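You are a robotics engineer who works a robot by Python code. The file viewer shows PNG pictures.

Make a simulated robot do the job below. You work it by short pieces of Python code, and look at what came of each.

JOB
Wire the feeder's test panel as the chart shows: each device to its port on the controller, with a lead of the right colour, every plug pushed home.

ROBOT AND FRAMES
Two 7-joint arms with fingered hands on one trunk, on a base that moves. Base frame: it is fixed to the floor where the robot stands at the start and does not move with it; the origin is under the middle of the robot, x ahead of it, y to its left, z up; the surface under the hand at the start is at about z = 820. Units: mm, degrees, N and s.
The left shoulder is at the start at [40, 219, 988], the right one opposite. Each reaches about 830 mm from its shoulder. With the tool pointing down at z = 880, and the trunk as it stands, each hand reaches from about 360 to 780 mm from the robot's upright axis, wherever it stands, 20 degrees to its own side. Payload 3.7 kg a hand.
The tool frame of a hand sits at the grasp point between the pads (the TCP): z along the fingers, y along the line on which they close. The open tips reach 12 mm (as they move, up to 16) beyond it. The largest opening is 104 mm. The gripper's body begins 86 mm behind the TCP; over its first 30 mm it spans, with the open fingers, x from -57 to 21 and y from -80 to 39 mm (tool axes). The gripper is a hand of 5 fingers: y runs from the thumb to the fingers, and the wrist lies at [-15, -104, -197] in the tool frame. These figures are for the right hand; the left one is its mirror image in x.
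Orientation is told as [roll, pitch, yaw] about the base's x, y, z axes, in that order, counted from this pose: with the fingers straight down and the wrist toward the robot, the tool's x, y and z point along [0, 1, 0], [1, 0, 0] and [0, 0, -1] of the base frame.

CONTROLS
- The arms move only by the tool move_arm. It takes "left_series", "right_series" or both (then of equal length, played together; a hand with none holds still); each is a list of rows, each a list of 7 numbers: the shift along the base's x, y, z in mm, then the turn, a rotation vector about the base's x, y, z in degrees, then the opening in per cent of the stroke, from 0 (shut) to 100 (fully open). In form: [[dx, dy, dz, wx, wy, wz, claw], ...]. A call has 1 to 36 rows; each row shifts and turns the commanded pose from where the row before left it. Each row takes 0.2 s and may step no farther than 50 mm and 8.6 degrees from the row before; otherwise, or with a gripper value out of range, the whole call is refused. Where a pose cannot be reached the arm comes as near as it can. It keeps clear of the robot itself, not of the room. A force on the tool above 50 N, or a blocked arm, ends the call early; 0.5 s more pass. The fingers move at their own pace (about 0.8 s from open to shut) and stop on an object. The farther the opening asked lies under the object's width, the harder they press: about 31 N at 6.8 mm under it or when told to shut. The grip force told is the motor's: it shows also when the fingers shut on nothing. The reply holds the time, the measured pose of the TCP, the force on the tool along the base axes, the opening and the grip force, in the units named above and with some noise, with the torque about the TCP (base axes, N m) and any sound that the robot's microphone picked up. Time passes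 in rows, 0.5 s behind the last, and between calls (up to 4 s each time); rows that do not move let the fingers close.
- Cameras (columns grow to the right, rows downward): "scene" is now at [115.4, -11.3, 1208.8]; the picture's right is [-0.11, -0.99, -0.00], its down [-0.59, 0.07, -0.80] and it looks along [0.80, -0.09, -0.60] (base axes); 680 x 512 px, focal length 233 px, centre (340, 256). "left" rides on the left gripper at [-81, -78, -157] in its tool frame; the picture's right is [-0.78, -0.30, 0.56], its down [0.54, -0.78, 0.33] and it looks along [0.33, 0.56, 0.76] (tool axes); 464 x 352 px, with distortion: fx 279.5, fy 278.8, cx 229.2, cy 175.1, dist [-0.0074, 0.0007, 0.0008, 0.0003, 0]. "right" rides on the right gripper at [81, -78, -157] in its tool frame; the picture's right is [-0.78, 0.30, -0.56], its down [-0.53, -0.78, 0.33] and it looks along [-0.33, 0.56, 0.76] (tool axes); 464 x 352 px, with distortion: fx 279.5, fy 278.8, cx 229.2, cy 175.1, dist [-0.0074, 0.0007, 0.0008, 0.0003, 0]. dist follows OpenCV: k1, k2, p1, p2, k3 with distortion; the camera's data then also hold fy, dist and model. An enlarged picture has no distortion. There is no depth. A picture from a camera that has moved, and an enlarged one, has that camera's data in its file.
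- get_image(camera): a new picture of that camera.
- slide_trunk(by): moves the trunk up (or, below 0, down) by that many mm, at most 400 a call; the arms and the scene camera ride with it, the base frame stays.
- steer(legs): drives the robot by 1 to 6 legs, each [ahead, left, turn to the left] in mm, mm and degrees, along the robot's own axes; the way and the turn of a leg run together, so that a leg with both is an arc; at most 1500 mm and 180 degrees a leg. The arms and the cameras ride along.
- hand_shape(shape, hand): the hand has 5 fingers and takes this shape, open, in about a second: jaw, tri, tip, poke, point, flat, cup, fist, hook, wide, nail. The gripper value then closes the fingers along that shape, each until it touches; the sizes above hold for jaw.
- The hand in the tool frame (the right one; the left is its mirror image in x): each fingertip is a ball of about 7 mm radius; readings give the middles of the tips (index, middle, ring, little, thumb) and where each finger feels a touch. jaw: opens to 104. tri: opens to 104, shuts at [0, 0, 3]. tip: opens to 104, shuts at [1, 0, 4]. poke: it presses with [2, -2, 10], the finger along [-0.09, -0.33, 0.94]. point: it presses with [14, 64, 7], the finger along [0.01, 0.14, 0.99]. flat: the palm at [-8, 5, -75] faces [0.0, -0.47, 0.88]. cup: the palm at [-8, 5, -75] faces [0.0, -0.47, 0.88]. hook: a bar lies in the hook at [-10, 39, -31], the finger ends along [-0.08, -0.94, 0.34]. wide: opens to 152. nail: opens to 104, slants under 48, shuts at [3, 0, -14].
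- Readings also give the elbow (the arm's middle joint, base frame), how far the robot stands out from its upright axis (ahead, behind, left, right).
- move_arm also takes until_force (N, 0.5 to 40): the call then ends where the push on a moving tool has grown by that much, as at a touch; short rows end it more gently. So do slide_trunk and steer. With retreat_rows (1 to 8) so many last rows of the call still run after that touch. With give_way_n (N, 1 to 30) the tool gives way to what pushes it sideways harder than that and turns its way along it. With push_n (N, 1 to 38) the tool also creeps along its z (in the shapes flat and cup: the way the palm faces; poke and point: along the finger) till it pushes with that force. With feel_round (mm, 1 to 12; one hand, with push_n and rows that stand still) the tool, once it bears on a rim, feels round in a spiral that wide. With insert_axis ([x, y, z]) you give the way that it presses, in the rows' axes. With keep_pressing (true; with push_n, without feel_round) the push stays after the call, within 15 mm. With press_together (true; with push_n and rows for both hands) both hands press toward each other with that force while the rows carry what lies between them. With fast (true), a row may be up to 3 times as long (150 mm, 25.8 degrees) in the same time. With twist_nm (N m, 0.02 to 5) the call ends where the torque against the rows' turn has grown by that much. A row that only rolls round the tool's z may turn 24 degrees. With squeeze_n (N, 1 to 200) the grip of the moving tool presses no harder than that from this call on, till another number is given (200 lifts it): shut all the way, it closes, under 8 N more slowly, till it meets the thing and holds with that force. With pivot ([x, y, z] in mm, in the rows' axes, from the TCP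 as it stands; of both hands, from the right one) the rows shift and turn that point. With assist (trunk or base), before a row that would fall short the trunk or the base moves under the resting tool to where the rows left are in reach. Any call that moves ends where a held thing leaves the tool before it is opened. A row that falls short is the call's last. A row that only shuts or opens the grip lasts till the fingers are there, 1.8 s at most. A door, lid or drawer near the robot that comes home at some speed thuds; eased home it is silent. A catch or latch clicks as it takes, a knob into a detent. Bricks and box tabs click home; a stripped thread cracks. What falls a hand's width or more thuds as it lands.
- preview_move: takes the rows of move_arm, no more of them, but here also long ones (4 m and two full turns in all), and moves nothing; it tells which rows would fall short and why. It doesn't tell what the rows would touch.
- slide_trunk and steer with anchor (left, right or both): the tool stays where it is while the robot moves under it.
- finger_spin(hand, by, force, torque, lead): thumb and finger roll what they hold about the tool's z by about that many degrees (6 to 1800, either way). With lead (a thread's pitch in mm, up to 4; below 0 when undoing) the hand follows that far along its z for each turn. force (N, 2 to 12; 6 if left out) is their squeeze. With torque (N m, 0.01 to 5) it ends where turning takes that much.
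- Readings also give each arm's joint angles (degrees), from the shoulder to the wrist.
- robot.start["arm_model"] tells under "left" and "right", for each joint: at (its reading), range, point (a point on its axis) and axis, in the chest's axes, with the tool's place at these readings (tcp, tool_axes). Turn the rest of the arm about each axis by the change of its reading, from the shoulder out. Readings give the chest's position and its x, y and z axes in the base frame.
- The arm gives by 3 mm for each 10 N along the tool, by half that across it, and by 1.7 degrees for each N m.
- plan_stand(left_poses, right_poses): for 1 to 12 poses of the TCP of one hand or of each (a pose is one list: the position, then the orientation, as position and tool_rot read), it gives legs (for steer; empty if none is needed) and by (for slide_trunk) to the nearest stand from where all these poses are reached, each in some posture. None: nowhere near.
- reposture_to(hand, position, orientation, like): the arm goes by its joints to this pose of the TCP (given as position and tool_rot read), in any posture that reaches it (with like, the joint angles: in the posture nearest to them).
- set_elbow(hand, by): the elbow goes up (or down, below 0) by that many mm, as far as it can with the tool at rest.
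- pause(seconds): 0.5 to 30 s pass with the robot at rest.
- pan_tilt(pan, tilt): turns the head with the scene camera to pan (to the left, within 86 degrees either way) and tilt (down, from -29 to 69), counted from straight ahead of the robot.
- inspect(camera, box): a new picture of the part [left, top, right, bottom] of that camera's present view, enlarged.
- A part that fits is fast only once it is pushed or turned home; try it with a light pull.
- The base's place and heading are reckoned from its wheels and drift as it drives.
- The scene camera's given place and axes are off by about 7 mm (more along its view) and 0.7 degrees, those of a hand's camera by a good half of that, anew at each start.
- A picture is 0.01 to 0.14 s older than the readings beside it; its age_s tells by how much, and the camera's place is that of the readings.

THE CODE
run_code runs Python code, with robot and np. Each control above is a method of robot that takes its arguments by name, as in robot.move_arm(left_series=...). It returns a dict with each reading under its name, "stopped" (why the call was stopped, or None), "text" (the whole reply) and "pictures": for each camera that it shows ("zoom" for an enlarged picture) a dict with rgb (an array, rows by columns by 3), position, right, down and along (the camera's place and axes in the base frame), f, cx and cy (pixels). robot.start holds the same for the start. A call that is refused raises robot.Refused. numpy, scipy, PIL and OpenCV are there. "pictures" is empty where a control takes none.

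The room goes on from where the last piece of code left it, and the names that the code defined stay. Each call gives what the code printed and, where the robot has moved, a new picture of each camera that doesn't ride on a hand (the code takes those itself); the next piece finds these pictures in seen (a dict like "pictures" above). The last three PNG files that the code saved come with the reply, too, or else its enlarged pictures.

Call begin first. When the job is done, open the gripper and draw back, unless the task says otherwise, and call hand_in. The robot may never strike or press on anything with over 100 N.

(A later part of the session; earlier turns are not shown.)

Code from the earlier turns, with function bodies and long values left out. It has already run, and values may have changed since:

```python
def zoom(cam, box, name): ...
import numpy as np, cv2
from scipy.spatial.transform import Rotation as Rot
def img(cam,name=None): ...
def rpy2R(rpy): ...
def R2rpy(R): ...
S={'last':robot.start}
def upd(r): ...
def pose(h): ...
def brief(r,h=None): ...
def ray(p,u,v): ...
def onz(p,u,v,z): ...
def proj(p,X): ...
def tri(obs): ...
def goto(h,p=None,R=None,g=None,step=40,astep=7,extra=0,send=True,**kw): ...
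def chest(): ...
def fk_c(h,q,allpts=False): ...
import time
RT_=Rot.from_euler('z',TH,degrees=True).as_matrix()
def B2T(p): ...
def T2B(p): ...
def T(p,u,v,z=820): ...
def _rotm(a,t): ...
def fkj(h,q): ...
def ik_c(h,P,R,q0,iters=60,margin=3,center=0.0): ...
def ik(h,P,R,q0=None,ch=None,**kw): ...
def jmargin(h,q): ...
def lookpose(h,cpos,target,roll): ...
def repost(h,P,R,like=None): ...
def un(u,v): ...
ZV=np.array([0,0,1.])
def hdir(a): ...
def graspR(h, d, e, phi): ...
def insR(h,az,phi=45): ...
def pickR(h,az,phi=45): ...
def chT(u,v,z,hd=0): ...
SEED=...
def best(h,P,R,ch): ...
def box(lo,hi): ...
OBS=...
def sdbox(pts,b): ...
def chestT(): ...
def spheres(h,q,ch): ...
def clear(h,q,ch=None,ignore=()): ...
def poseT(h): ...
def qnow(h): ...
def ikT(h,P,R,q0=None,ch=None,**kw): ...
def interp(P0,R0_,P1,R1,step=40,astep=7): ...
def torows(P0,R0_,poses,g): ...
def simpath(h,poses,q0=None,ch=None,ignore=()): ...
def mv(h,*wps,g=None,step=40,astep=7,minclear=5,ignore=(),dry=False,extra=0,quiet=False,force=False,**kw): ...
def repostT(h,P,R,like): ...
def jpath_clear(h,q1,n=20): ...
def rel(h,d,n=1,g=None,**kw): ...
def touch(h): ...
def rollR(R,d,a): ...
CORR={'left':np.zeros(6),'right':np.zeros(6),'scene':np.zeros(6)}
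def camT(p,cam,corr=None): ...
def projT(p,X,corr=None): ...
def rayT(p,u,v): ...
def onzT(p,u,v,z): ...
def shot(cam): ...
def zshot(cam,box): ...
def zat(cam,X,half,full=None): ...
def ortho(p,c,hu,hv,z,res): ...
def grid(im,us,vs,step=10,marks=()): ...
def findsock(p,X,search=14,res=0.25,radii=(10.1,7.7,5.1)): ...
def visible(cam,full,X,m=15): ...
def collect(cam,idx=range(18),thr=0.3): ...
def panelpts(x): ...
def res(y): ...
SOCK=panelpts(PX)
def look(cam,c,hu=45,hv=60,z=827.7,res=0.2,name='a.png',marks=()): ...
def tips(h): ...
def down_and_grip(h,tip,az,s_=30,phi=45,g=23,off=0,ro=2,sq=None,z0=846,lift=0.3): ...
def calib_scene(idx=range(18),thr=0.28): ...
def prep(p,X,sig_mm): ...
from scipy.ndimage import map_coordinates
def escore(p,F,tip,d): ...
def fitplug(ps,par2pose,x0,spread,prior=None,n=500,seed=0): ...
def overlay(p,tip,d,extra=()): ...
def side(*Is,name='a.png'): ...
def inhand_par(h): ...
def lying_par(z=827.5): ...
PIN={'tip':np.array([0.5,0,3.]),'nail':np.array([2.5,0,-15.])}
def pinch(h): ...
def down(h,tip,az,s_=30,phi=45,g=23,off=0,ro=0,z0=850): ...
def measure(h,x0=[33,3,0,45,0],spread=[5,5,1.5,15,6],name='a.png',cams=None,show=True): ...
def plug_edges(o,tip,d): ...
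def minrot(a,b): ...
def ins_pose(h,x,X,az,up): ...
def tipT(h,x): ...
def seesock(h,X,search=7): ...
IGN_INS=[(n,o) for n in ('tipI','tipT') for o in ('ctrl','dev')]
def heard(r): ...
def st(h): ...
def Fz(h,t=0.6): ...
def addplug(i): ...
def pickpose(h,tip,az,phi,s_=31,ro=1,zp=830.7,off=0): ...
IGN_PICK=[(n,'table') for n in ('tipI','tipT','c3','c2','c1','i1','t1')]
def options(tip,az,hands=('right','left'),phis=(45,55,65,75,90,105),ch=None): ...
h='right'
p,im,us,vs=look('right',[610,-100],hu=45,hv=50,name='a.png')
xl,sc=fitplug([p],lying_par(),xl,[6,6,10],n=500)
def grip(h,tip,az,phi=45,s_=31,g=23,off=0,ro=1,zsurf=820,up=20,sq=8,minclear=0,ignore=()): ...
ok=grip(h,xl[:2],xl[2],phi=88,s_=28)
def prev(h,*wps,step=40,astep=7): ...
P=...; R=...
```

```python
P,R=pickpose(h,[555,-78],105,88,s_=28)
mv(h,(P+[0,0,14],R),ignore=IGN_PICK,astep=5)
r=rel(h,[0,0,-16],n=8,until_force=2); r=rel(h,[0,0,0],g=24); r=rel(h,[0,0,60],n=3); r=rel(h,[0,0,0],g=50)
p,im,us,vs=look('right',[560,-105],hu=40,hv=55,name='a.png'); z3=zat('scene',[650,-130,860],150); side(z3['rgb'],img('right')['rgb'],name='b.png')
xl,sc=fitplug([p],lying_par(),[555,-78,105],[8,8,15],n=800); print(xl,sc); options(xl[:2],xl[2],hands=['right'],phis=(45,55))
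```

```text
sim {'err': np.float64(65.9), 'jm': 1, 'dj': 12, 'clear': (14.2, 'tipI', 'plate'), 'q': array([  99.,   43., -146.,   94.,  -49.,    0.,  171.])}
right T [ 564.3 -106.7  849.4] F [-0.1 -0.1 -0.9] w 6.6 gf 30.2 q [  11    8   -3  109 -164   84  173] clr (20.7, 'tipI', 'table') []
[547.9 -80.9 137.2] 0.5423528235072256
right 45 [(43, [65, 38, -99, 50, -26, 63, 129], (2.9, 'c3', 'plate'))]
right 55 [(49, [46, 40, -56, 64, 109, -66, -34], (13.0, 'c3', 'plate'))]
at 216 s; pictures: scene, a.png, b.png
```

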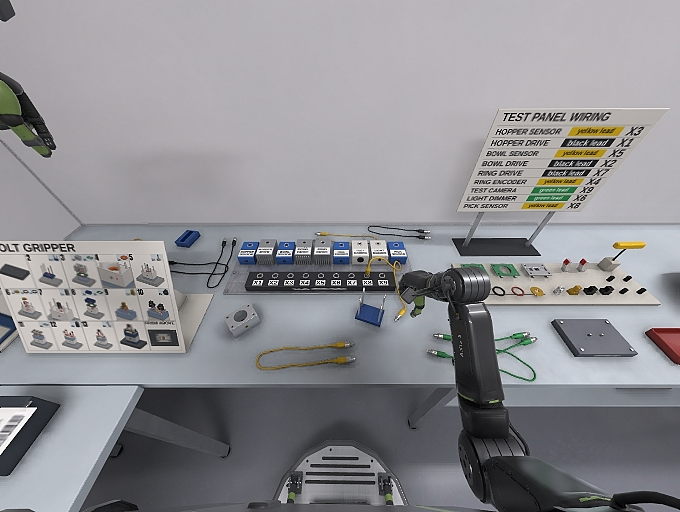

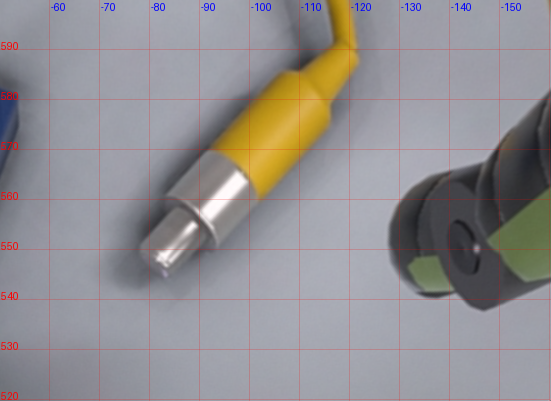

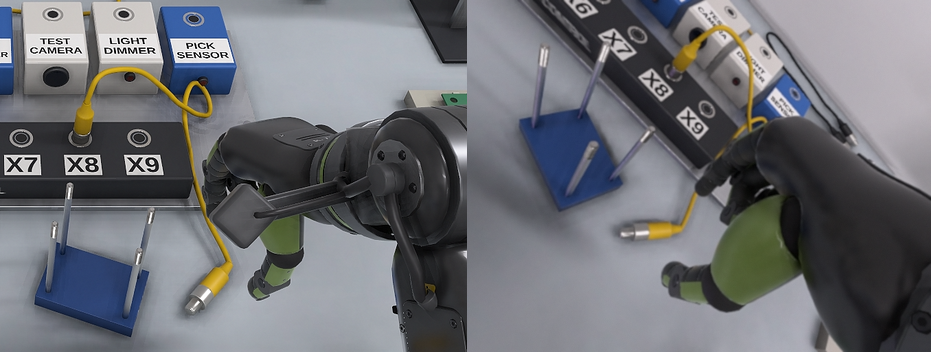

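```python
OFF=np.zeros(3)
def B2T(p): return RT_.T@np.array(p,float)+OFF
def T2B(p): return RT_@(np.array(p,float)-OFF)
def mv(h,*wps,g=None,step=40,astep=7,minclear=4,ignore=(),dry=False,extra=0,quiet=False,force=False,**kw):
    P0,Ra=poseT(h); poses=[]; Pc,Rc=P0,Ra
    for P,R in wps:
        P=Pc if P is None else np.array(P,float); R=Rc if R is None else R
        poses+=interp(Pc,Rc,P,R,step,astep); Pc,Rc=P,R
    return mvp(h,poses,g,minclear,ignore,dry,extra,quiet,force,**kw)
def mvp(h,poses,g=None,minclear=4,ignore=(),dry=False,extra=0,quiet=False,force=False,**kw):
    P0,Ra=poseT(h)
    if g is None: g=S['g'+h]
    rows=torows(P0,Ra,poses,g)+[[0,0,0,0,0,0,float(g)]]*extra
    sim=simpath(h,poses,ignore=ignore); ss='sim err %.1f jm %d dj %d %s %s'%(sim['err'],sim['jm'],sim['dj'],sim['clear'],sim['q'].astype(int))
    if not quiet or dry: print(ss)
    if dry:
        print(robot.preview_move(**{h+'_series':rows[:36]})['text'].split('\n')[0][:200]); return
    if sim['clear'][0]<minclear or (not force and (sim['err']>2 or sim['jm']<2 or sim['dj']>50)): raise RuntimeError('not run: '+ss)
    for i in range(0,len(rows),36):
        t=robot.preview_move(**{h+'_series':rows[i:i+36]})['text']
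        if 'would fall short' in t: raise RuntimeError('not run: '+t[:300])
        r=upd(robot.move_arm(**{h+'_series':rows[i:i+36]},**kw)); S['g'+h]=g
        if r.get('stopped'): print('STOPPED',r['stopped']); break
    if not quiet: st(h)
    return r
def register(cam='scene',idx=None,search=14):
    global RT_,OFF
    upd(robot.pause(seconds=.5)); full=shot(cam); A=[];B=[]
    for i in (idx or range(18)):
        if 'plug%d'%i in OBS or not visible(cam,full,SOCK[i]): continue
        z=zat(cam,SOCK[i],search+14,full); Y,pk,_=findsock(z,SOCK[i],search=search)
        if pk>(0.45 if i not in (10,12,13) else 0.28): A.append(Y[:2]); B.append(SOCK[i][:2])
    A=np.array(A);B=np.array(B)
    if len(A)<2: print('too few'); return
    a=A-A.mean(0); b=B-B.mean(0); th=np.arctan2((a[:,0]*b[:,1]-a[:,1]*b[:,0]).sum(),(a*b).sum())
    Rz=Rot.from_euler('z',th).as_matrix(); t=np.r_[B.mean(0),0]-Rz@np.r_[A.mean(0),0]
    print('register n',len(A),'shift',B.mean(0)-A.mean(0),'rot %.2f'%np.degrees(th),'res %.2f'%np.abs(a@Rz[:2,:2].T-b).max())
    RT_=RT_@Rz.T; OFF=Rz@OFF+t
ch=chT(215,130,1225)
options(xl[:2],xl[2],hands=['right'],phis=(45,50),ch=ch)
for az in (0,15,30): print(az,[(round(m),np.round(q).astype(int).tolist(),clear('right',q,ch)) for m,q in best('right',SOCK[17]+[0,0,45],insR('right',az),ch)[:3]])
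r=rel(h,[0,0,130],n=5); st(h)
```

```text
right 45 [(44, [25, 57, -46, 82, 120, -66, -37], (2.9, 'c3', 'plate'))]
right 50 [(48, [18, 55, -35, 87, 110, -67, -33], (7.6, 'c3', 'plate'))]
0 [(67, [43, 45, -43, 77, 92, -45, -102], (23.1, 'tipI', 'dev')), (67, [46, 48, -50, 77, -83, 41, 77], (23.1, 'tipI', 'dev')), (54, [72, 53, -93, 77, -49, 24, 64], (23.1, 'tipT', 'dev'))]
15 [(62, [58, 47, -65, 64, -57, 51, 49], (23.1, 'tipI', 'dev')), (61, [69, 49, -86, 64, -40, 45, 42], (23.1, 'tipI', 'dev')), (59, [70, 49, -88, 64, -38, 45, 41], (23.1, 'tipI', 'dev'))]
30 [(42, [69, 40, -82, 44, -38, 68, 28], (23.1, 'tipI', 'dev')), (42, [70, 41, -84, 44, -37, 67, 27], (23.1, 'tipI', 'dev')), (40, [60, 37, -55, 44, -61, 75, 34], (23.1, 'tipI', 'dev'))]
right T [ 563.6 -109.1  899.9] F [0.6 0.5 0.2] w 50.8 gf 0.0 q [  16    6   -1  114 -164   95  173] clr (41.5, 'i1', 'post3') []
at 217 s; pictures: scene
```

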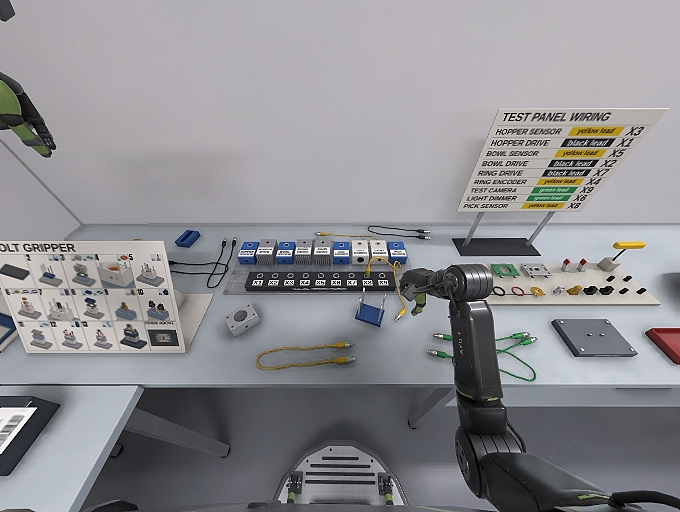

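```python
for az,phi in ((120,80),(135,70),(135,88),(120,55)):
    R=pickR(h,az,phi); wp=[([560,-125,930],R),([560,-150,1030],R)]
    P0,Ra=poseT(h); poses=interp(P0,Ra,np.array(wp[0][0],float),R)+interp(np.array(wp[0][0],float),R,np.array(wp[1][0],float),R)
    print(az,phi,prev(h,*wp),simpath(h,poses))
```

```text
120 80 ok {'err': np.float64(1.5), 'jm': 1, 'dj': 7, 'clear': (46.5, 'i1', 'post3'), 'q': array([  35.,   17.,    7.,  111., -135.,  114.,  171.])}
135 70 ok {'err': np.float64(0.0), 'jm': 1, 'dj': 8, 'clear': (44.2, 'i1', 'post3'), 'q': array([  39.,   22.,    5.,   96., -116.,  114.,  165.])}
135 88 ok {'err': np.float64(0.0), 'jm': 1, 'dj': 5, 'clear': (43.0, 'i1', 'post3'), 'q': array([  36.,   19.,    4.,  109., -130.,  114.,  158.])}
120 55 right hand would fall short: row 9 (row 9: joint 6, 7 at its end (1 is at the shoulder); short by 29.0 mm and 0.0 degrees; another posture of the arm  {'err': np.float64(18.3), 'jm': 1, 'dj': 7, 'clear': (46.2, 'i1', 'post3'), 'q': array([  36.,   15.,   18.,   93., -120.,  114.,  171.])}
at 217 s; pictures: scene
```

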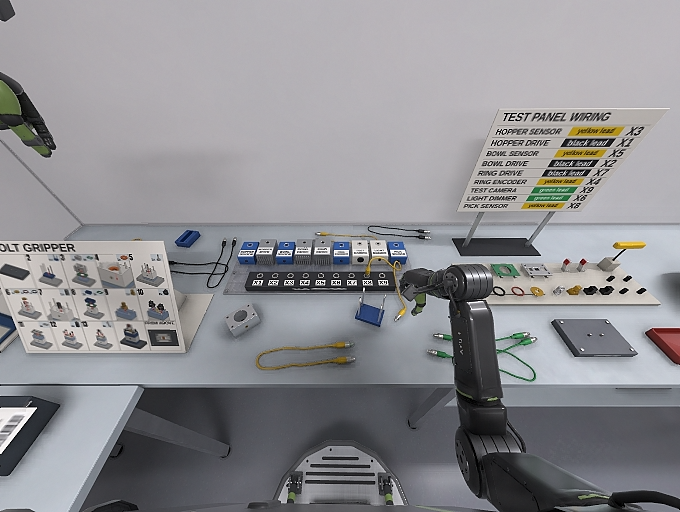

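```python
R=pickR(h,135,80)
mv(h,([560,-125,930],R),([560,-150,1030],R),force=True)
P=np.array([520,-150,1080.]); R=pickR(h,125,60)
q,e=ikT(h,P,R,[60,55,-60,100,100,-60,0],center=0.3); print(q,e,jpath_clear(h,q))
if e<1 and jpath_clear(h,q)[0]>40: repostT(h,P,R,q)
```

```text
sim err 0.0 jm 1 dj 8 (43.5, 'i1', 'post3') [  38   21    4  103 -123  114  162]
right T [ 557.3 -147.3 1029.5] F [-0.  -0.5 -0.9] w 50.8 gf 0.0 q [  37   27   -1  104 -117  108  166] clr (127.5, 'tipI', 'post3') []
[ 58.5  68.4 -47.3 105.1 110.5 -68.    4.9] 5.237367888041393e-13 (127.5, 'tipI', 'post3')
right T [ 520.4 -150.6 1079.2] F [0.8 0.1 0.7] w 50.8 gf 0.0 q [ 57  68 -44 105 109 -70   5] clr (172.5, 'tipI', 'post3') []
at 225 s; pictures: scene
```

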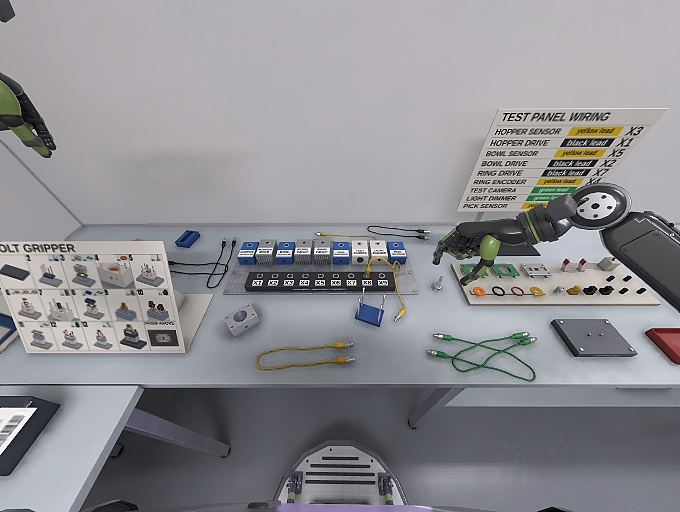

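```python
calib_scene([0,1,2,3,4,5,6,8,9,11,12,13,14,15])
def drive(du,dv,turn=0):
    c,C=chestT(); d=C.T@np.array([du,dv,0.])
    new=(c+[du,dv,0],Rot.from_euler('z',turn,degrees=True).as_matrix()@C)
    cl=[min((clear(hh,qnow(hh),(c+np.array([du,dv,0])*t,Rot.from_euler('z',turn*t,degrees=True).as_matrix()@C)) for t in np.linspace(0,1,8)),key=lambda c:c[0]) for hh in ('left','right')]
    print('clear',cl)
    if min(x[0] for x in cl)<25: raise RuntimeError('not driven')
    r=upd(robot.steer(legs=[[float(d[0]),float(d[1]),float(turn)]],until_force=10)); print(r['stopped'],heard(r),'chest',chestT()[0])
drive(125,65); register(); register(search=5); print(chestT()[0])
side(zat('scene',[690,100,850],330)['rgb'])
```

```text
14 [4.66, -7.81, -8.5, 0.29, -0.52, -0.16] 0.02947589922967833
clear [(197.8, 'tipT', 'sign'), (157.8, 'tipI', 'post3')]
None [] chest [ 215.9  142.7 1224.1]
register n 17 shift [-1.9 -1.3] rot 0.00 res 0.12
register n 17 shift [0.  0.2] rot 0.01 res 0.13
[ 212.9  140.4 1224.3]
at 229 s; pictures: scene, a.png
```

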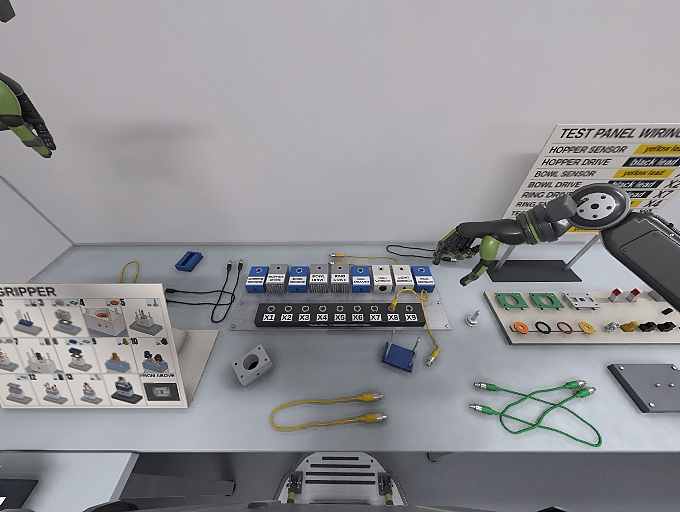

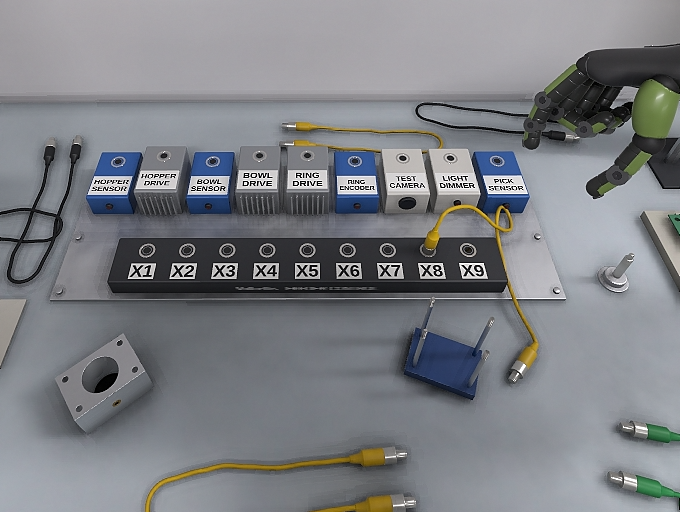

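```python
def hover_fit(h,tip,az,phi,up=70,g=48,spread=(8,8,15),zs=827.5,name='a.png',back=20,n=700):
    P,R=pickpose(h,tip,az,phi,zp=zs+3); 
    mv(h,(P+[0,0,up]-hdir(az)*back,R),g=g,extra=2,quiet=True)
    c=np.array([tip[0],tip[1],zs])-hdir(az)*22; p=zat(h,c,38)
    xl,sc=fitplug([p],lying_par(zs),[tip[0],tip[1],az],spread,n=n); print('lying',xl,round(sc,2))
    ov=overlay(p,*lying_par(zs)(xl))
    if name: side(ov,name=name)
    return xl,sc,ov
h='right'
mv(h,([580,-110,1000],pickR(h,135,50)))
xl,sc,ov=hover_fit(h,xl[:2],xl[2],50)
if sc>0.45:
    ok=grip(h,xl[:2],xl[2],phi=50)
    r=rel(h,[0,0,25],n=2); x,o=measure(h,[32,4,0,52,0],name=None); side(ov,o[0])
```

```text
sim err 0.0 jm 38 dj 8 (79.5, 'tipI', 'post3') [ 39  73 -45 102 126 -68 -19]
right T [ 581.2 -109.5 1000.3] F [0.1 0.2 0.1] w 50.8 gf 0.1 q [ 39  74 -44 102 126 -68 -18] clr (81.6, 'tipI', 'post3') []
lying [548.9 -81.3 137.7] 0.47
sim at grip (6.9, 'c3', 'plate')
down err [ 0.7  0.3 -1.2] [None, None, None, None, [-6.2, -22.3, 10.5]] True
closed [ 1.1  0.6 -1.7] w 8.7 [[0.3, 7.8, 5.0], None, None, None, [-0.7, -8.1, 5.1]]
lifted w 7.8 gf 13.3 [[1.0, 7.2, 4.2], None, None, None, [1.4, -6.7, 2.8]]
inhand [34.9  5.  -0.1 52.9  1.7] 0.4 w 6.9 gf 13.8
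at 241 s; pictures: scene, a.png
```

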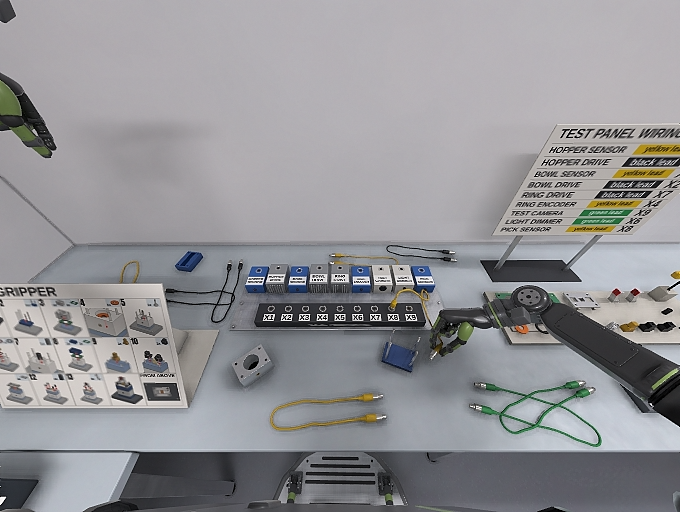

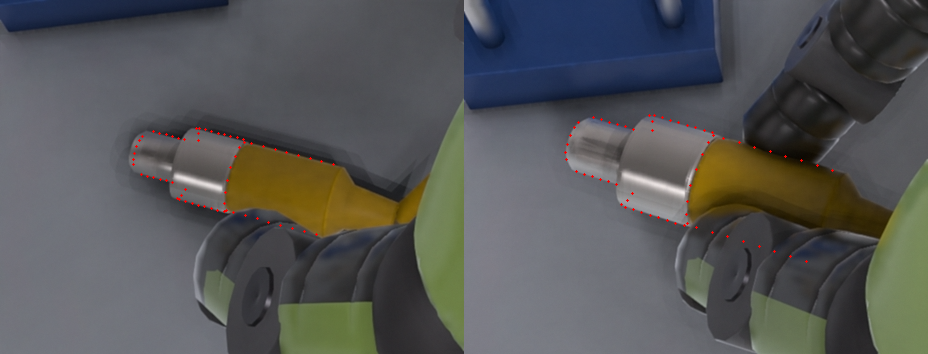

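```python
X=SOCK[17]
for az in (-10,0,10):
    P,R=ins_pose(h,x,X,az,50); Pc,Rc=poseT(h)
    wp=[([590,-130,930],None),([720,-150,990],Rot.from_rotvec(0.7*Rot.from_matrix(R@Rc.T).as_rotvec()).as_matrix()@Rc),(P,R),ins_pose(h,x,X,az,-10)]
    print(az); mv(h,*wp,dry=True,ignore=IGN_INS)
```

```text
-10
sim err 0.0 jm 39 dj 6 (11.8, 'i1', 'dev') [ 39  49 -50  85  73 -25 -83]
every row is in reach
0
sim err 0.0 jm 41 dj 9 (11.8, 'i1', 'dev') [  36   46  -41   79   94  -36 -113]
every row is in reach
10
sim err 0.0 jm 41 dj 10 (11.8, 'i1', 'dev') [  38   43  -36   70  103  -49 -130]
every row is in reach
at 241 s; pictures: scene
```

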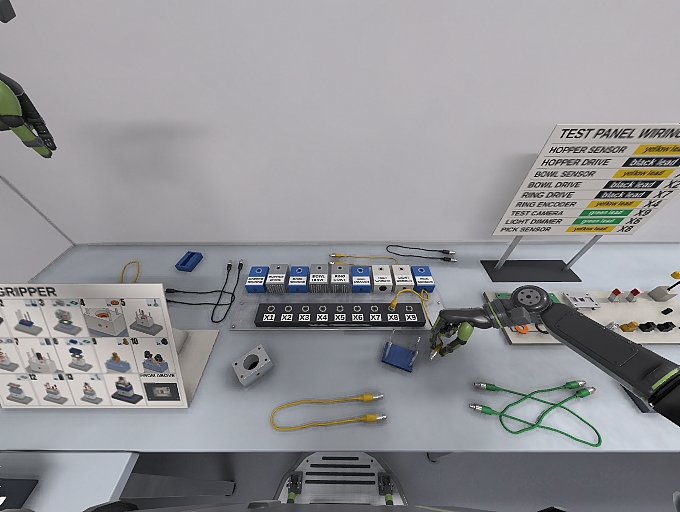

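```python
def slerp(Ra,Rb,t): return Rot.from_rotvec(t*Rot.from_matrix(Rb@Ra.T).as_rotvec()).as_matrix()@Ra
az=0; P,R=ins_pose(h,x,X,az,30); Pc,Rc=poseT(h)
mv(h,([590,-130,930],None),([720,-150,990],slerp(Rc,R,0.7)),(P+[0,0,25],R),(P,R),step=25,astep=5,extra=3)
x,o=measure(h,x,spread=[4,8,1.5,20,6],name=None); Y,pk,z=seesock(h,X); print(Y-X,pk)
side(o[0],img('right')['rgb'])
```

```text
sim err 0.0 jm 41 dj 7 (42.6, 'tipI', 'post3') [  39   49  -41   83   92  -38 -105]
right T [ 829.8 -125.9  930.6] F [-0.2 -0.  -0.2] w 7.2 gf 13.5 q [  39   50  -41   84   92  -38 -105] clr (43.2, 'tipI', 'dev') []
inhand [34.3  6.   0.3 54.9 -1.3] 0.38 w 7.2 gf 13.5
[-2.3 -0.4  0. ] 0.569954514503479
at 247 s; pictures: scene, a.png
```

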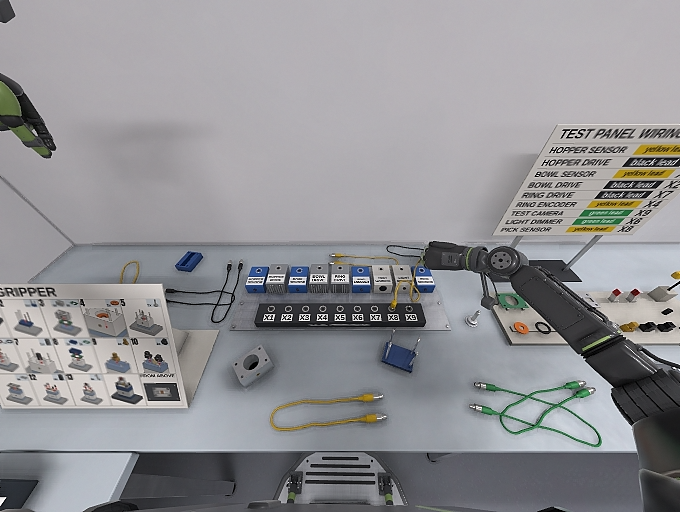

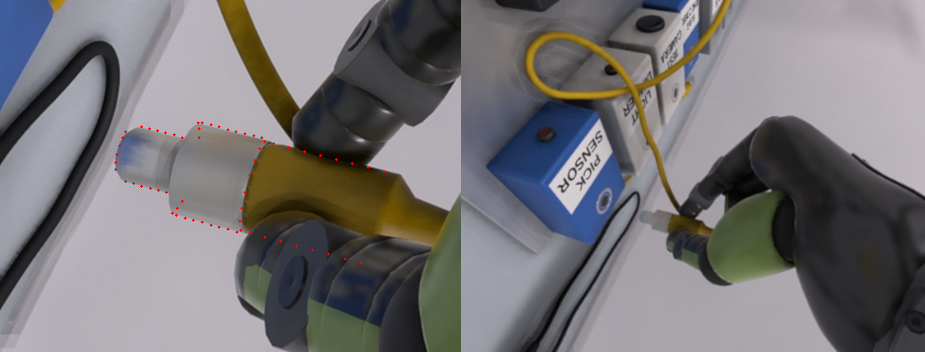

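```python
def align(h,x,i,az,up=5):
    X=SOCK[i]; Y=X.copy(); ims=[]
    Yv,pk,z=seesock(h,X)
    if pk>0.22: Y=(Yv+X)/2
    mv(h,ins_pose(h,x,Y,az,up),extra=3,ignore=IGN_INS,step=10,quiet=True,minclear=2)
    x2,o=measure(h,x,spread=[2.5,3,1,6,3],name=None)
    Y2,pk2,z=seesock(h,X); o_,_=camT(z,h); vd=(X-o_)*[1,1,0]; vd/=np.linalg.norm(vd)
    if pk2>0.22:
        dd=Y2-X; al=dd@vd; al1=(Yv-X)@vd if pk>0.22 else al; Y=X+dd-vd*al+vd*(al+al1)/2*0.7
    x=(x+x2)/2 if np.abs(x-x2)[3]<5 else x2
    print('sock',(Yv-X)[:2],round(pk,2),(Y2-X)[:2],round(pk2,2),'use',(Y-X)[:2])
    for k in range(2):
        upd(robot.pause(seconds=.5)); e=Y-tipT(h,x)[0]
        if np.linalg.norm(e[:2])<0.6: break
        rel(h,[e[0],e[1],0],n=2)
    print('tip-sock',tipT(h,x)[0]-Y,'tilt',tipT(h,x)[1][:2]*57.3)
    ring=[Y+[10*np.cos(a),10*np.sin(a),0] for a in np.arange(0,6.28,.4)]+[Y]
    return x,Y,overlay(z,*tipT(h,x),extra=ring)
def depth(h,x,Y): return Y[2]-tipT(h,x)[0][2]
def enter(h,x,Y):
    r=rel(h,[0,0,-(13-depth(h,x,Y))],n=12,until_force=5); print('touch depth %.1f'%depth(h,x,Y),heard(r),bool(r['stopped']))
    if depth(h,x,Y)<4:
        r=rel(h,[0,0,0],n=5,push_n=11,feel_round=4,insert_axis=[0,0,-1]); print('feel depth %.1f'%depth(h,x,Y),heard(r),r['stopped'],[l for l in r['text'].split('\n') if 'since' in l],'off',(tipT(h,x)[0]-Y)[:2])
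    return depth(h,x,Y), any('snap' in s_ for s_ in heard(r))
def pushhome(h,x,Y,snap=False):
    for k in range(4):
        if snap: break
        F=Fz(h,0.5)[2]
        if F>24 or depth(h,x,Y)>15: break
        r=rel(h,[0,0,-5],n=5,until_force=float(max(2,26-F))); snap=any('snap' in s_ for s_ in heard(r)); print('push depth %.1f'%depth(h,x,Y),'F',r[h+'_wrist_force'],heard(r))
    return snap
def pulltest(h,x,Y):
    F=Fz(h)
    for k in range(10):
        if F[2]<-2: break
        r=rel(h,[-F[0]*0,0,float(np.clip((F[2]+3.5)/2.0,1,6))],n=2); F=Fz(h)
        if depth(h,x,Y)<5: break
    print('pull F',F,'depth %.1f'%depth(h,x,Y)); rel(h,[0,0,-1.5])
x,Y,ov=align(h,x,17,0); d_,snap=enter(h,x,Y)
z=zat(h,Y+[0,0,12],30); side(ov,z['rgb'])
```

```text
inhand [34.5  5.7  0.5 47.   2. ] 0.37 w 7.2 gf 13.5
sock [-2.3 -0.4] 0.55 [-4.6 -1.3] 0.52 use [-2.5 -0.3]
tip-sock [-0.5  2.5  7.5] tilt [7.9 3.1]
touch depth 0.6 [] True
feel depth 6.2 [] stopped in row 5 (right hand): the held thing left the tool; the commanded pose is now the measured one ['the right tool went since the first touch: [-0.5, -1.6, -5.0]'] off [-0.4  2.9]
at 255 s; pictures: scene, a.png
```

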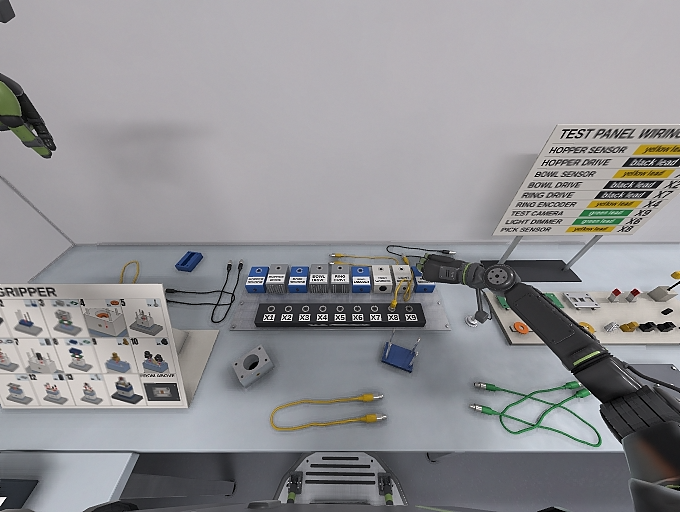

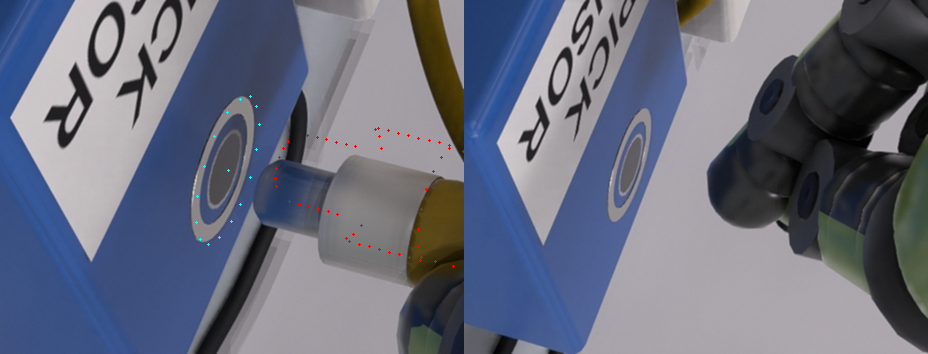

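```python
P=poseT(h)[0]
mv(h,(P+[-15,0,50],None),(P+[-120,-60,130],None),g=30)
side(zat('scene',[770,-90,860],160)['rgb'],img('right')['rgb'])
```

```text
sim err 0.1 jm 32 dj 14 (30.3, 'tipT', 'dev') [  10   84  -21  112  122  -26 -113]
right T [ 700.3 -185.6 1023.8] F [-0.3  0.2  0.1] w 30.2 gf 0.1 q [   8   85  -19  112  123  -26 -114] clr (148.5, 'tipT', 'spindle') []
at 257 s; pictures: scene, a.png
```

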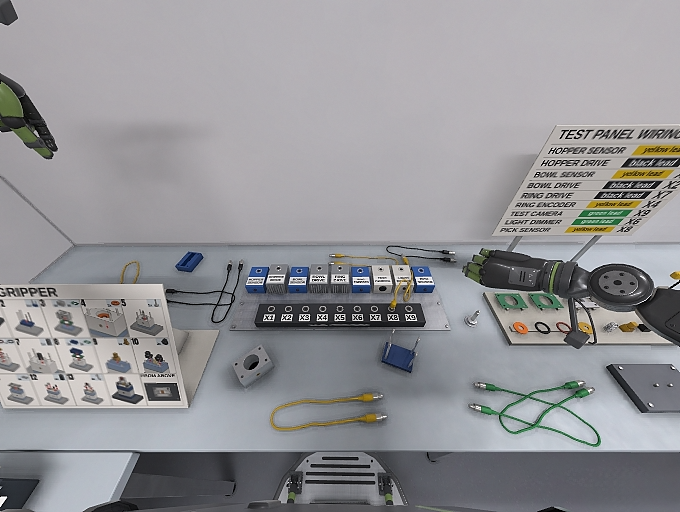

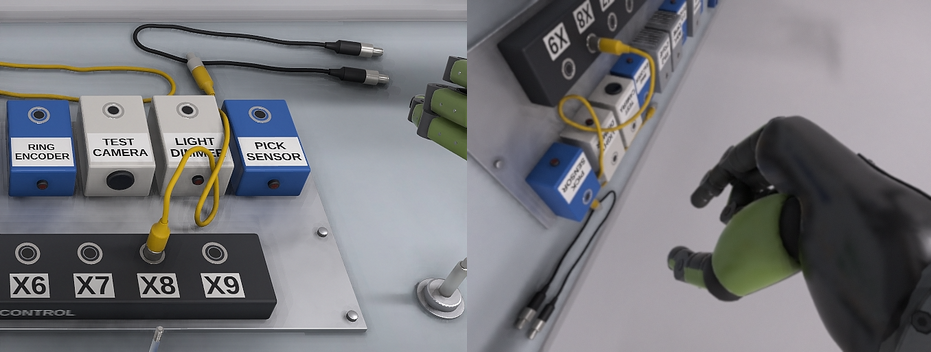

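```python
p,im,us,vs=look('scene',[890,-80],hu=60,hv=80,name='b.png',res=0.25)
Rv=pickR(h,40,90)
mv(h,([700,-100,1060],slerp(poseT(h)[1],Rv,0.5)),([800,-80,1030],Rv),dry=True)
```

```text
sim err 0.2 jm 1 dj 31 (62.5, 'upper', 'post2') [  51    2  -15   86  -20 -114   49]
every row is in reach
at 257 s; pictures: scene, b.png
```

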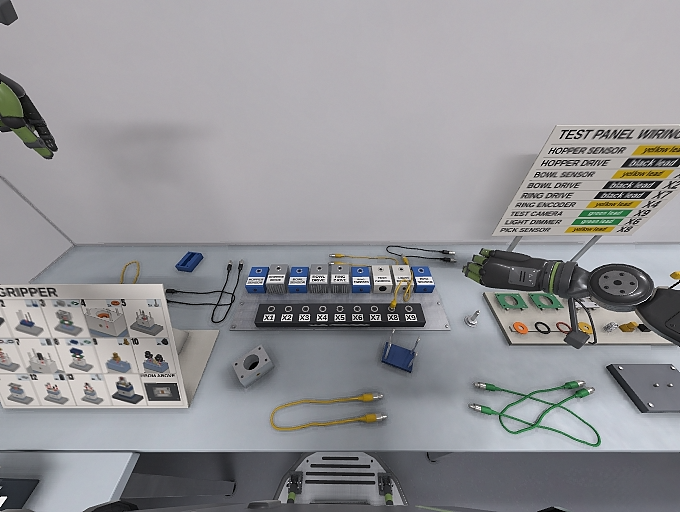

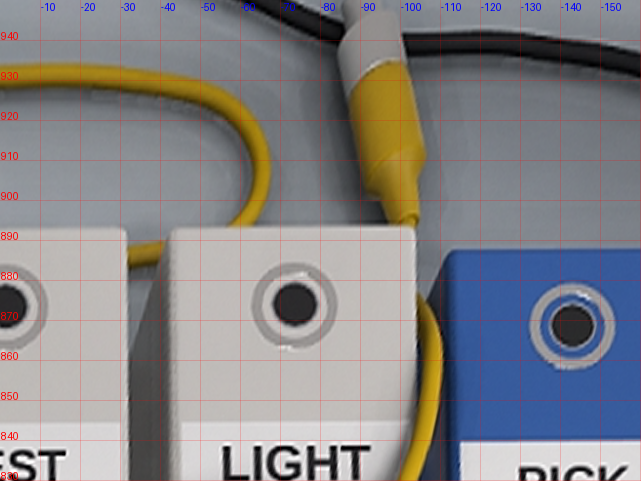

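```python
SEED['right']=SEED['left']=[[60,50,-47,87,70,-60,0],[60,50,-47,87,0,-60,90],[60,50,-47,87,110,-60,-90],[30,20,-20,87,0,-60,30],[60,50,-47,87,-60,60,60],[60,50,-47,87,-110,60,-120]]
def opt1(h,P,R,ch=None,ignore=IGN_PICK):
    o=best(h,P,R,ch or chestT()); o=[(m,q,clear(h,q,ch,ignore=ignore)) for m,q in o]; o.sort(key=lambda t:-(min(t[0],25)+min(t[2][0],20)+(5 if t[1][5]<0 else 0)))
    return [(round(m),np.round(q).astype(int).tolist(),c) for m,q,c in o[:1]]
pin=np.array([924,-96,831.])
for az in (8,30,45,188,165):
    for phi in ((65,75,85) if az<90 else (100,115)):
        R=pickR('right',az,phi); print(az,phi,opt1('right',pin-R@PIN['tip'],R))
```

```text
8 65 [(20, [60, 0, -36, 22, -13, -65, 118], (-2.2, 'edge', 'dev'))]
8 75 []
8 85 []
30 65 [(40, [57, 17, -60, 45, 14, -58, 107], (-1.0, 'edge', 'dev'))]
30 75 [(27, [60, 7, -47, 29, 6, -62, 92], (11.7, 'c4', 'dev'))]
30 85 []
45 65 [(46, [63, 24, -78, 48, 32, -45, 99], (7.4, 'edge', 'dev'))]
45 75 [(37, [59, 14, -54, 39, 19, -55, 80], (18.2, 't2', 'dev'))]
45 85 [(15, [63, 0, -20, 17, -13, -55, 65], (23.0, 'tipT', 'plate'))]
188 100 []
188 115 []
165 100 []
165 115 []
at 257 s; pictures: none, as the robot has not moved
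```

```python
def toq(h,P,R,seeds=None,minclear=25,fam=True,verbose=True):
    """joint-space move in free air to the best posture"""
    o=[]
    for q0 in [qnow(h)]+(seeds or SEED[h]):
        q,e=ikT(h,P,R,q0,center=0.3)
        if e<1: 
            c=jpath_clear(h,q); o.append((min(jmargin(h,q),30)+min(c[0],60)*0.5+(25 if (q[5]<0 and fam) else 0)-np.abs(q-qnow(h)).max()*0.03,q,c))
    o.sort(key=lambda t:-t[0]); _,q,c=o[0]
    if verbose: print('toq',np.round(q),c)
    if c[0]<minclear: raise RuntimeError('not run')
    return repostT(h,np.array(P,float),R,q)
toq('right',[620,-60,1080],pickR('right',70,65))
drive(65,-35); register(); 
for az in (8,20,30,188,165):
    for phi in ((70,78) if az<90 else (100,115)):
        R=pickR('right',az,phi); print(az,phi,opt1('right',pin-R@PIN['tip'],R))
```

```text
toq [ 48.  65. -35. 141.  55. -87.  90.] (88.1, 'tipI', 'post3')
right T [ 620.2  -61.2 1079.9] F [0.5 0.1 0. ] w 30.2 gf 0.1 q [ 48  64 -34 141  55 -89  90] clr (147.9, 'tipT', 'post3') []
clear [(137.4, 'i2', 'wall'), (147.9, 'tipT', 'post3')]
None [] chest [ 278.1  107.  1223.2]
register n 17 shift [-0.9 -0.1] rot -0.04 res 0.21
8 70 [(27, [48, 5, -39, 53, -10, -88, 116], (3.6, 'c4', 'dev'))]
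8 78 [(26, [55, 3, -45, 42, -1, -89, 113], (0.4, 'cam', 'wall'))]
20 70 [(33, [44, 10, -39, 62, -7, -82, 106], (4.8, 'edge', 'dev'))]
20 78 [(29, [52, 9, -49, 53, 3, -86, 105], (12.3, 'c4', 'dev'))]
30 70 [(39, [52, 22, -63, 67, 13, -76, 111], (6.9, 'edge', 'dev'))]
30 78 [(36, [60, 19, -71, 59, 22, -79, 108], (14.6, 'c4', 'dev'))]
188 100 []
188 115 [(30, [59, 21, -47, 32, 93, -66, -116], (19.6, 'i3', 'dev'))]
165 100 [(28, [62, 19, -52, 30, 90, -62, -86], (17.3, 'c3', 'wall'))]
165 115 [(53, [53, 30, -56, 56, 83, -46, -77], (21.8, 't3', 'dev'))]
at 265 s; pictures: scene, 604_zoom.png, 605_zoom.png, 606_zoom.png
```

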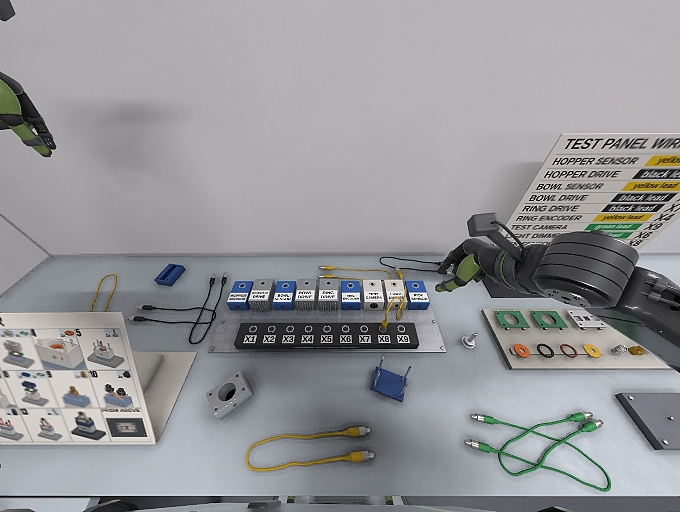

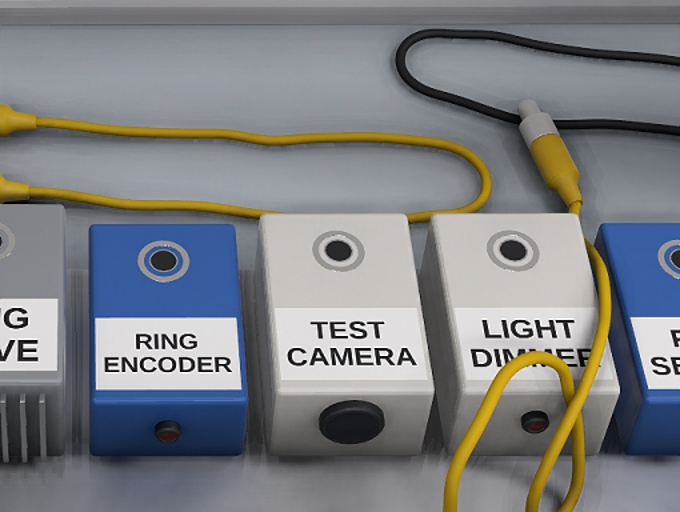

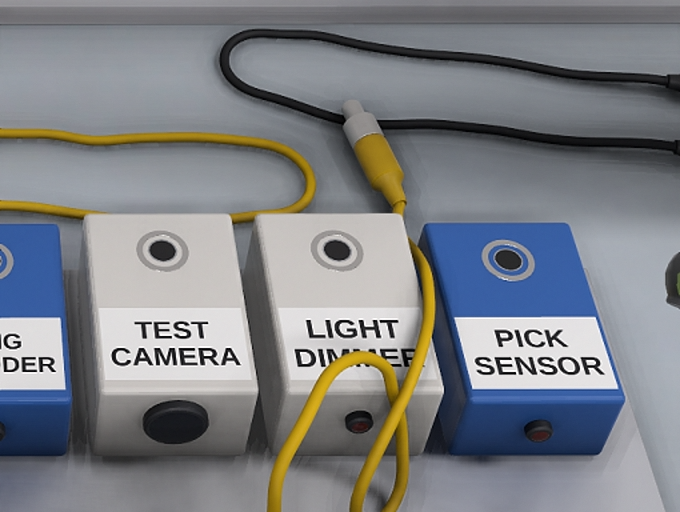

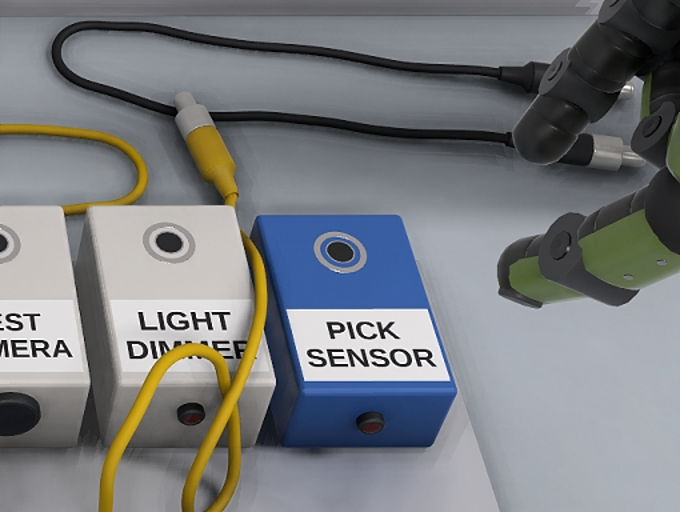

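```python
def free_par(x):
    el=np.radians(x[4]); return np.array(x[:3]),hdir(x[3])*np.cos(el)+ZV*np.sin(el)
def fit3(cams,x0,spread=(6,6,4,12,12),half=36,name='a.png',n=1500,prior=None):
    t,d=free_par(x0); ps=[zat(c,t-d*22,half) for c in cams]
    x,sc=fitplug(ps,free_par,x0,spread,n=n,prior=prior); print('fit3',x,round(sc/len(ps),2))
    ov=[overlay(p,*free_par(x)) for p in ps]
    if name: side(*ov,name=name)
    return x,ov
h='right'; R=pickR(h,25,76)
mv(h,([800,-90,1020],R),([880,-110,950],R),g=45,extra=3)
xf,ov=fit3(['right','scene'],[950,-88,832,10,5])
```

```text
sim err 0.0 jm 1 dj 9 (63.3, 'tipT', 'dev') [ 72  31 -78  85  36 -96 119]
Traceback (most recent call last):
  File "code60", line 11, in <module>
    mv(h,([800,-90,1020],R),([880,-110,950],R),g=45,extra=3)
    ~~^^^^^^^^^^^^^^^^^^^^^^^^^^^^^^^^^^^^^^^^^^^^^^^^^^^^^^
  File "code48", line 10, in mv
    return mvp(h,poses,g,minclear,ignore,dry,extra,quiet,force,**kw)
  File "code48", line 19, in mvp
    if sim['clear'][0]<minclear or (not force and (sim['err']>2 or sim['jm']<2 or sim['dj']>50)): raise RuntimeError('not run: '+ss)
                                                                                                  ^^^^^^^^^^^^^^^^^^^^^^^^^^^^^^^^^^
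RuntimeError: not run: sim err 0.0 jm 1 dj 9 (63.3, 'tipT', 'dev') [ 72  31 -78  85  36 -96 119]
at 265 s; pictures: none, as the robot has not moved
```

```python
mv(h,([830,-90,1000],pickR(h,60,65)),([880,-110,950],R),g=45,extra=3)
xf,ov=fit3(['right','scene'],[950,-88,832,10,5])
```

```text
sim err 0.0 jm 8 dj 7 (63.3, 'tipT', 'dev') [  56   25  -53   85   17 -103  105]
right T [ 881.  -110.4  951.6] F [-0.3 -1.   0.4] w 45.6 gf 0.0 q [  56   25  -53   86   16 -104  104] clr (66.2, 'tipT', 'dev') []
fit3 [939.4 -90.3 830.1   5.6 -15.4] 0.48
at 268 s; pictures: scene, a.png
```

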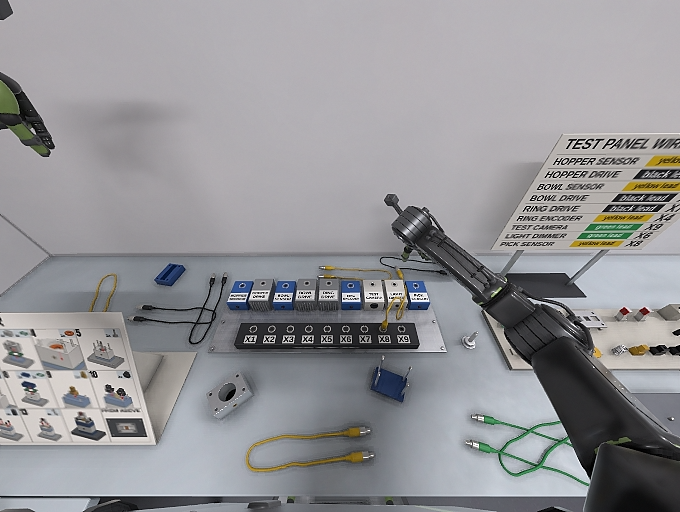

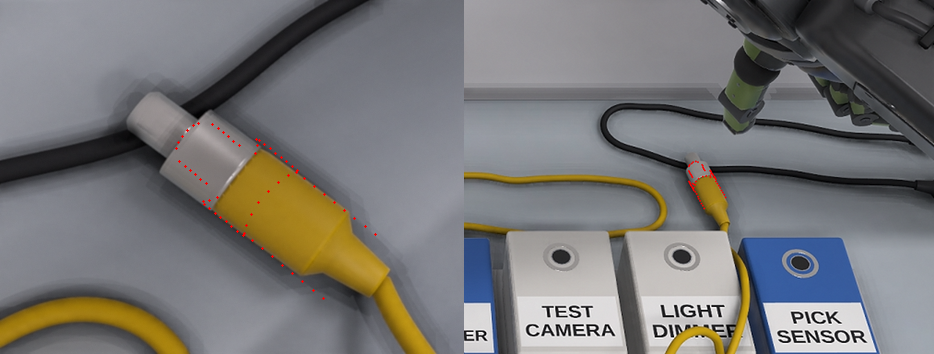

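```python
COL={'c':'yellow'}
def cmask(rgb,col):
    g=cv2.GaussianBlur(rgb,(0,0),1.0); hsv=cv2.cvtColor(g,cv2.COLOR_RGB2HSV).astype(np.float32); H,Sa,V=hsv[...,0]*2,hsv[...,1]/255,hsv[...,2]
    if col=='yellow': return np.clip((Sa-0.35)/0.25,0,1)*(np.abs(H-45)<16)*(V>25)
    if col=='green': return np.clip((Sa-0.35)/0.25,0,1)*(np.abs(H-145)<28)*(V>15)
    return np.clip((85-V)/35,0,1)
def prep(p,X,sig_mm):
    o,_=camT(p,p['cam']); sg=max(0.7,sig_mm*p['f']/np.linalg.norm(X-o))
    g=np.log(p['rgb'].astype(np.float32)+25); g=cv2.GaussianBlur(g,(0,0),1.0)
    gx=cv2.Sobel(g,cv2.CV_32F,1,0); gy=cv2.Sobel(g,cv2.CV_32F,0,1)
    a=(gx*gx-gy*gy).sum(2); b=(2*gx*gy).sum(2); m=np.sqrt((gx*gx+gy*gy).sum(2))+1e-6; w=m/(m+0.35)/m**2
    return cv2.GaussianBlur(a*w,(0,0),sg),cv2.GaussianBlur(b*w,(0,0),sg),cv2.GaussianBlur(cmask(p['rgb'],COL['c']).astype(np.float32),(0,0),sg)
_S=np.r_[np.linspace(1.5,8.5,6),np.linspace(11,21,8),np.linspace(23,41,8)]; _Rr=np.r_[[4.5]*6,[7.5]*8,[7.15]*8]
_T0=np.radians(np.linspace(-55,55,6)); _T1=np.radians(np.r_[np.linspace(-80,-45,3),np.linspace(45,80,3)]); _T2=np.radians(np.linspace(-70,70,8))
_CS,_CT=[a.ravel() for a in np.meshgrid([13,17,20.5,23.5,27,33],np.radians([-45,0,45]))]; _CW=np.where(_CS>22,1.,-1.)/9
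def cross3(a,b): return np.array([a[1]*b[2]-a[2]*b[1],a[2]*b[0]-a[0]*b[2],a[0]*b[1]-a[1]*b[0]])
def plug_edges(o,tip,d,full=False):
    view=tip-d*20-o; view/=np.linalg.norm(view); n=cross3(d,view); n/=np.linalg.norm(n); b=cross3(n,d); b=-b if b@view>0 else b
    ax=tip-np.outer(_S,d); pts=[ax+np.outer(_Rr,n),ax-np.outer(_Rr,n)]; tan=[np.tile(d,(44,1))]
    front=(d@view)<0
    for s_,r,sd,t in [(0,3.7,-1 if front else 1,_T0),(10,7.4,1 if front else -1,_T1),(22,7.4,1,_T2)]:
        pts.append(tip-d*s_+r*(np.outer(np.cos(t),b*sd)+np.outer(np.sin(t),n))); tan.append(np.outer(-np.sin(t),b*sd)+np.outer(np.cos(t),n))
    if full: return np.vstack(pts),np.vstack(tan),tip-np.outer(_CS,d)+7.3*(np.outer(np.cos(_CT),b)+np.outer(np.sin(_CT),n))
    return np.vstack(pts),np.vstack(tan)
def escore(p,F,tip,d):
    if 'o' not in p or p.get('key')!=(id(RT_),tuple(CORR[p['cam']])): p['o'],p['Rc']=camT(p,p['cam']); p['key']=(id(RT_),tuple(CORR[p['cam']]))
    o,Rc=p['o'],p['Rc']; P,Tn,Cp=plug_edges(o,tip,d,True); n=len(P)
    q=(np.vstack([P,P+0.5*Tn,Cp])-o)@Rc; uv=q[:,:2]/q[:,2:]*p['f']+[p['cx'],p['cy']]
    t=uv[n:2*n]-uv[:n]; th=2*np.arctan2(t[:,1],t[:,0]); co=[uv[:n,1],uv[:n,0]]
    e=np.mean(-(map_coordinates(F[0],co,order=1)*np.cos(th)+map_coordinates(F[1],co,order=1)*np.sin(th)))
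    return float(e+0.2*(map_coordinates(F[2],[uv[2*n:,1],uv[2*n:,0]],order=1)@_CW))
t=time.time(); xf,ov=fit3(['right','scene'],[948,-89,829,8,0]); print(time.time()-t)
```

```text
fit3 [946.5 -90.9 819.1   7.3 -19.2] 0.62
5.880424737930298
at 268 s; pictures: a.png
```

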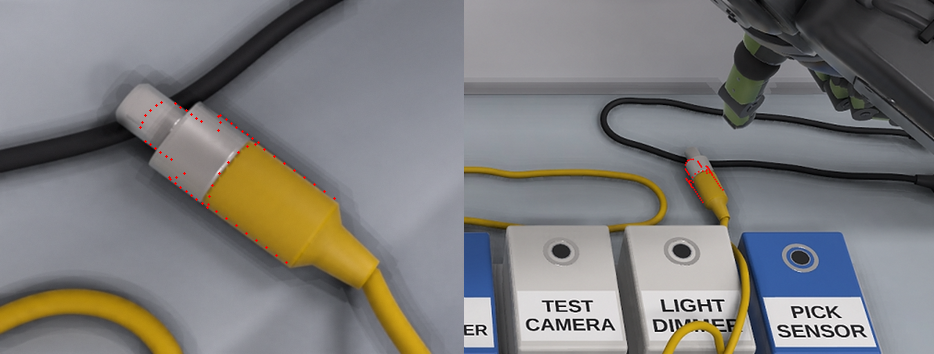

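```python
pr_=lambda x:0.01*((x[2]-30*np.sin(np.radians(x[4])))-828)**2
xf,o1=fit3(['right'],[952,-89,829,8,3],prior=pr_,name=None)
xs,o2=fit3(['scene'],[952,-89,829,8,3],prior=pr_,name=None); side(o1[0],o2[0])
```

```text
fit3 [949.7 -86.9 830.7  14.1   5.8] 0.8
fit3 [948.5 -93.7 820.6   4.9 -14.2] 0.8
at 268 s; pictures: a.png
```

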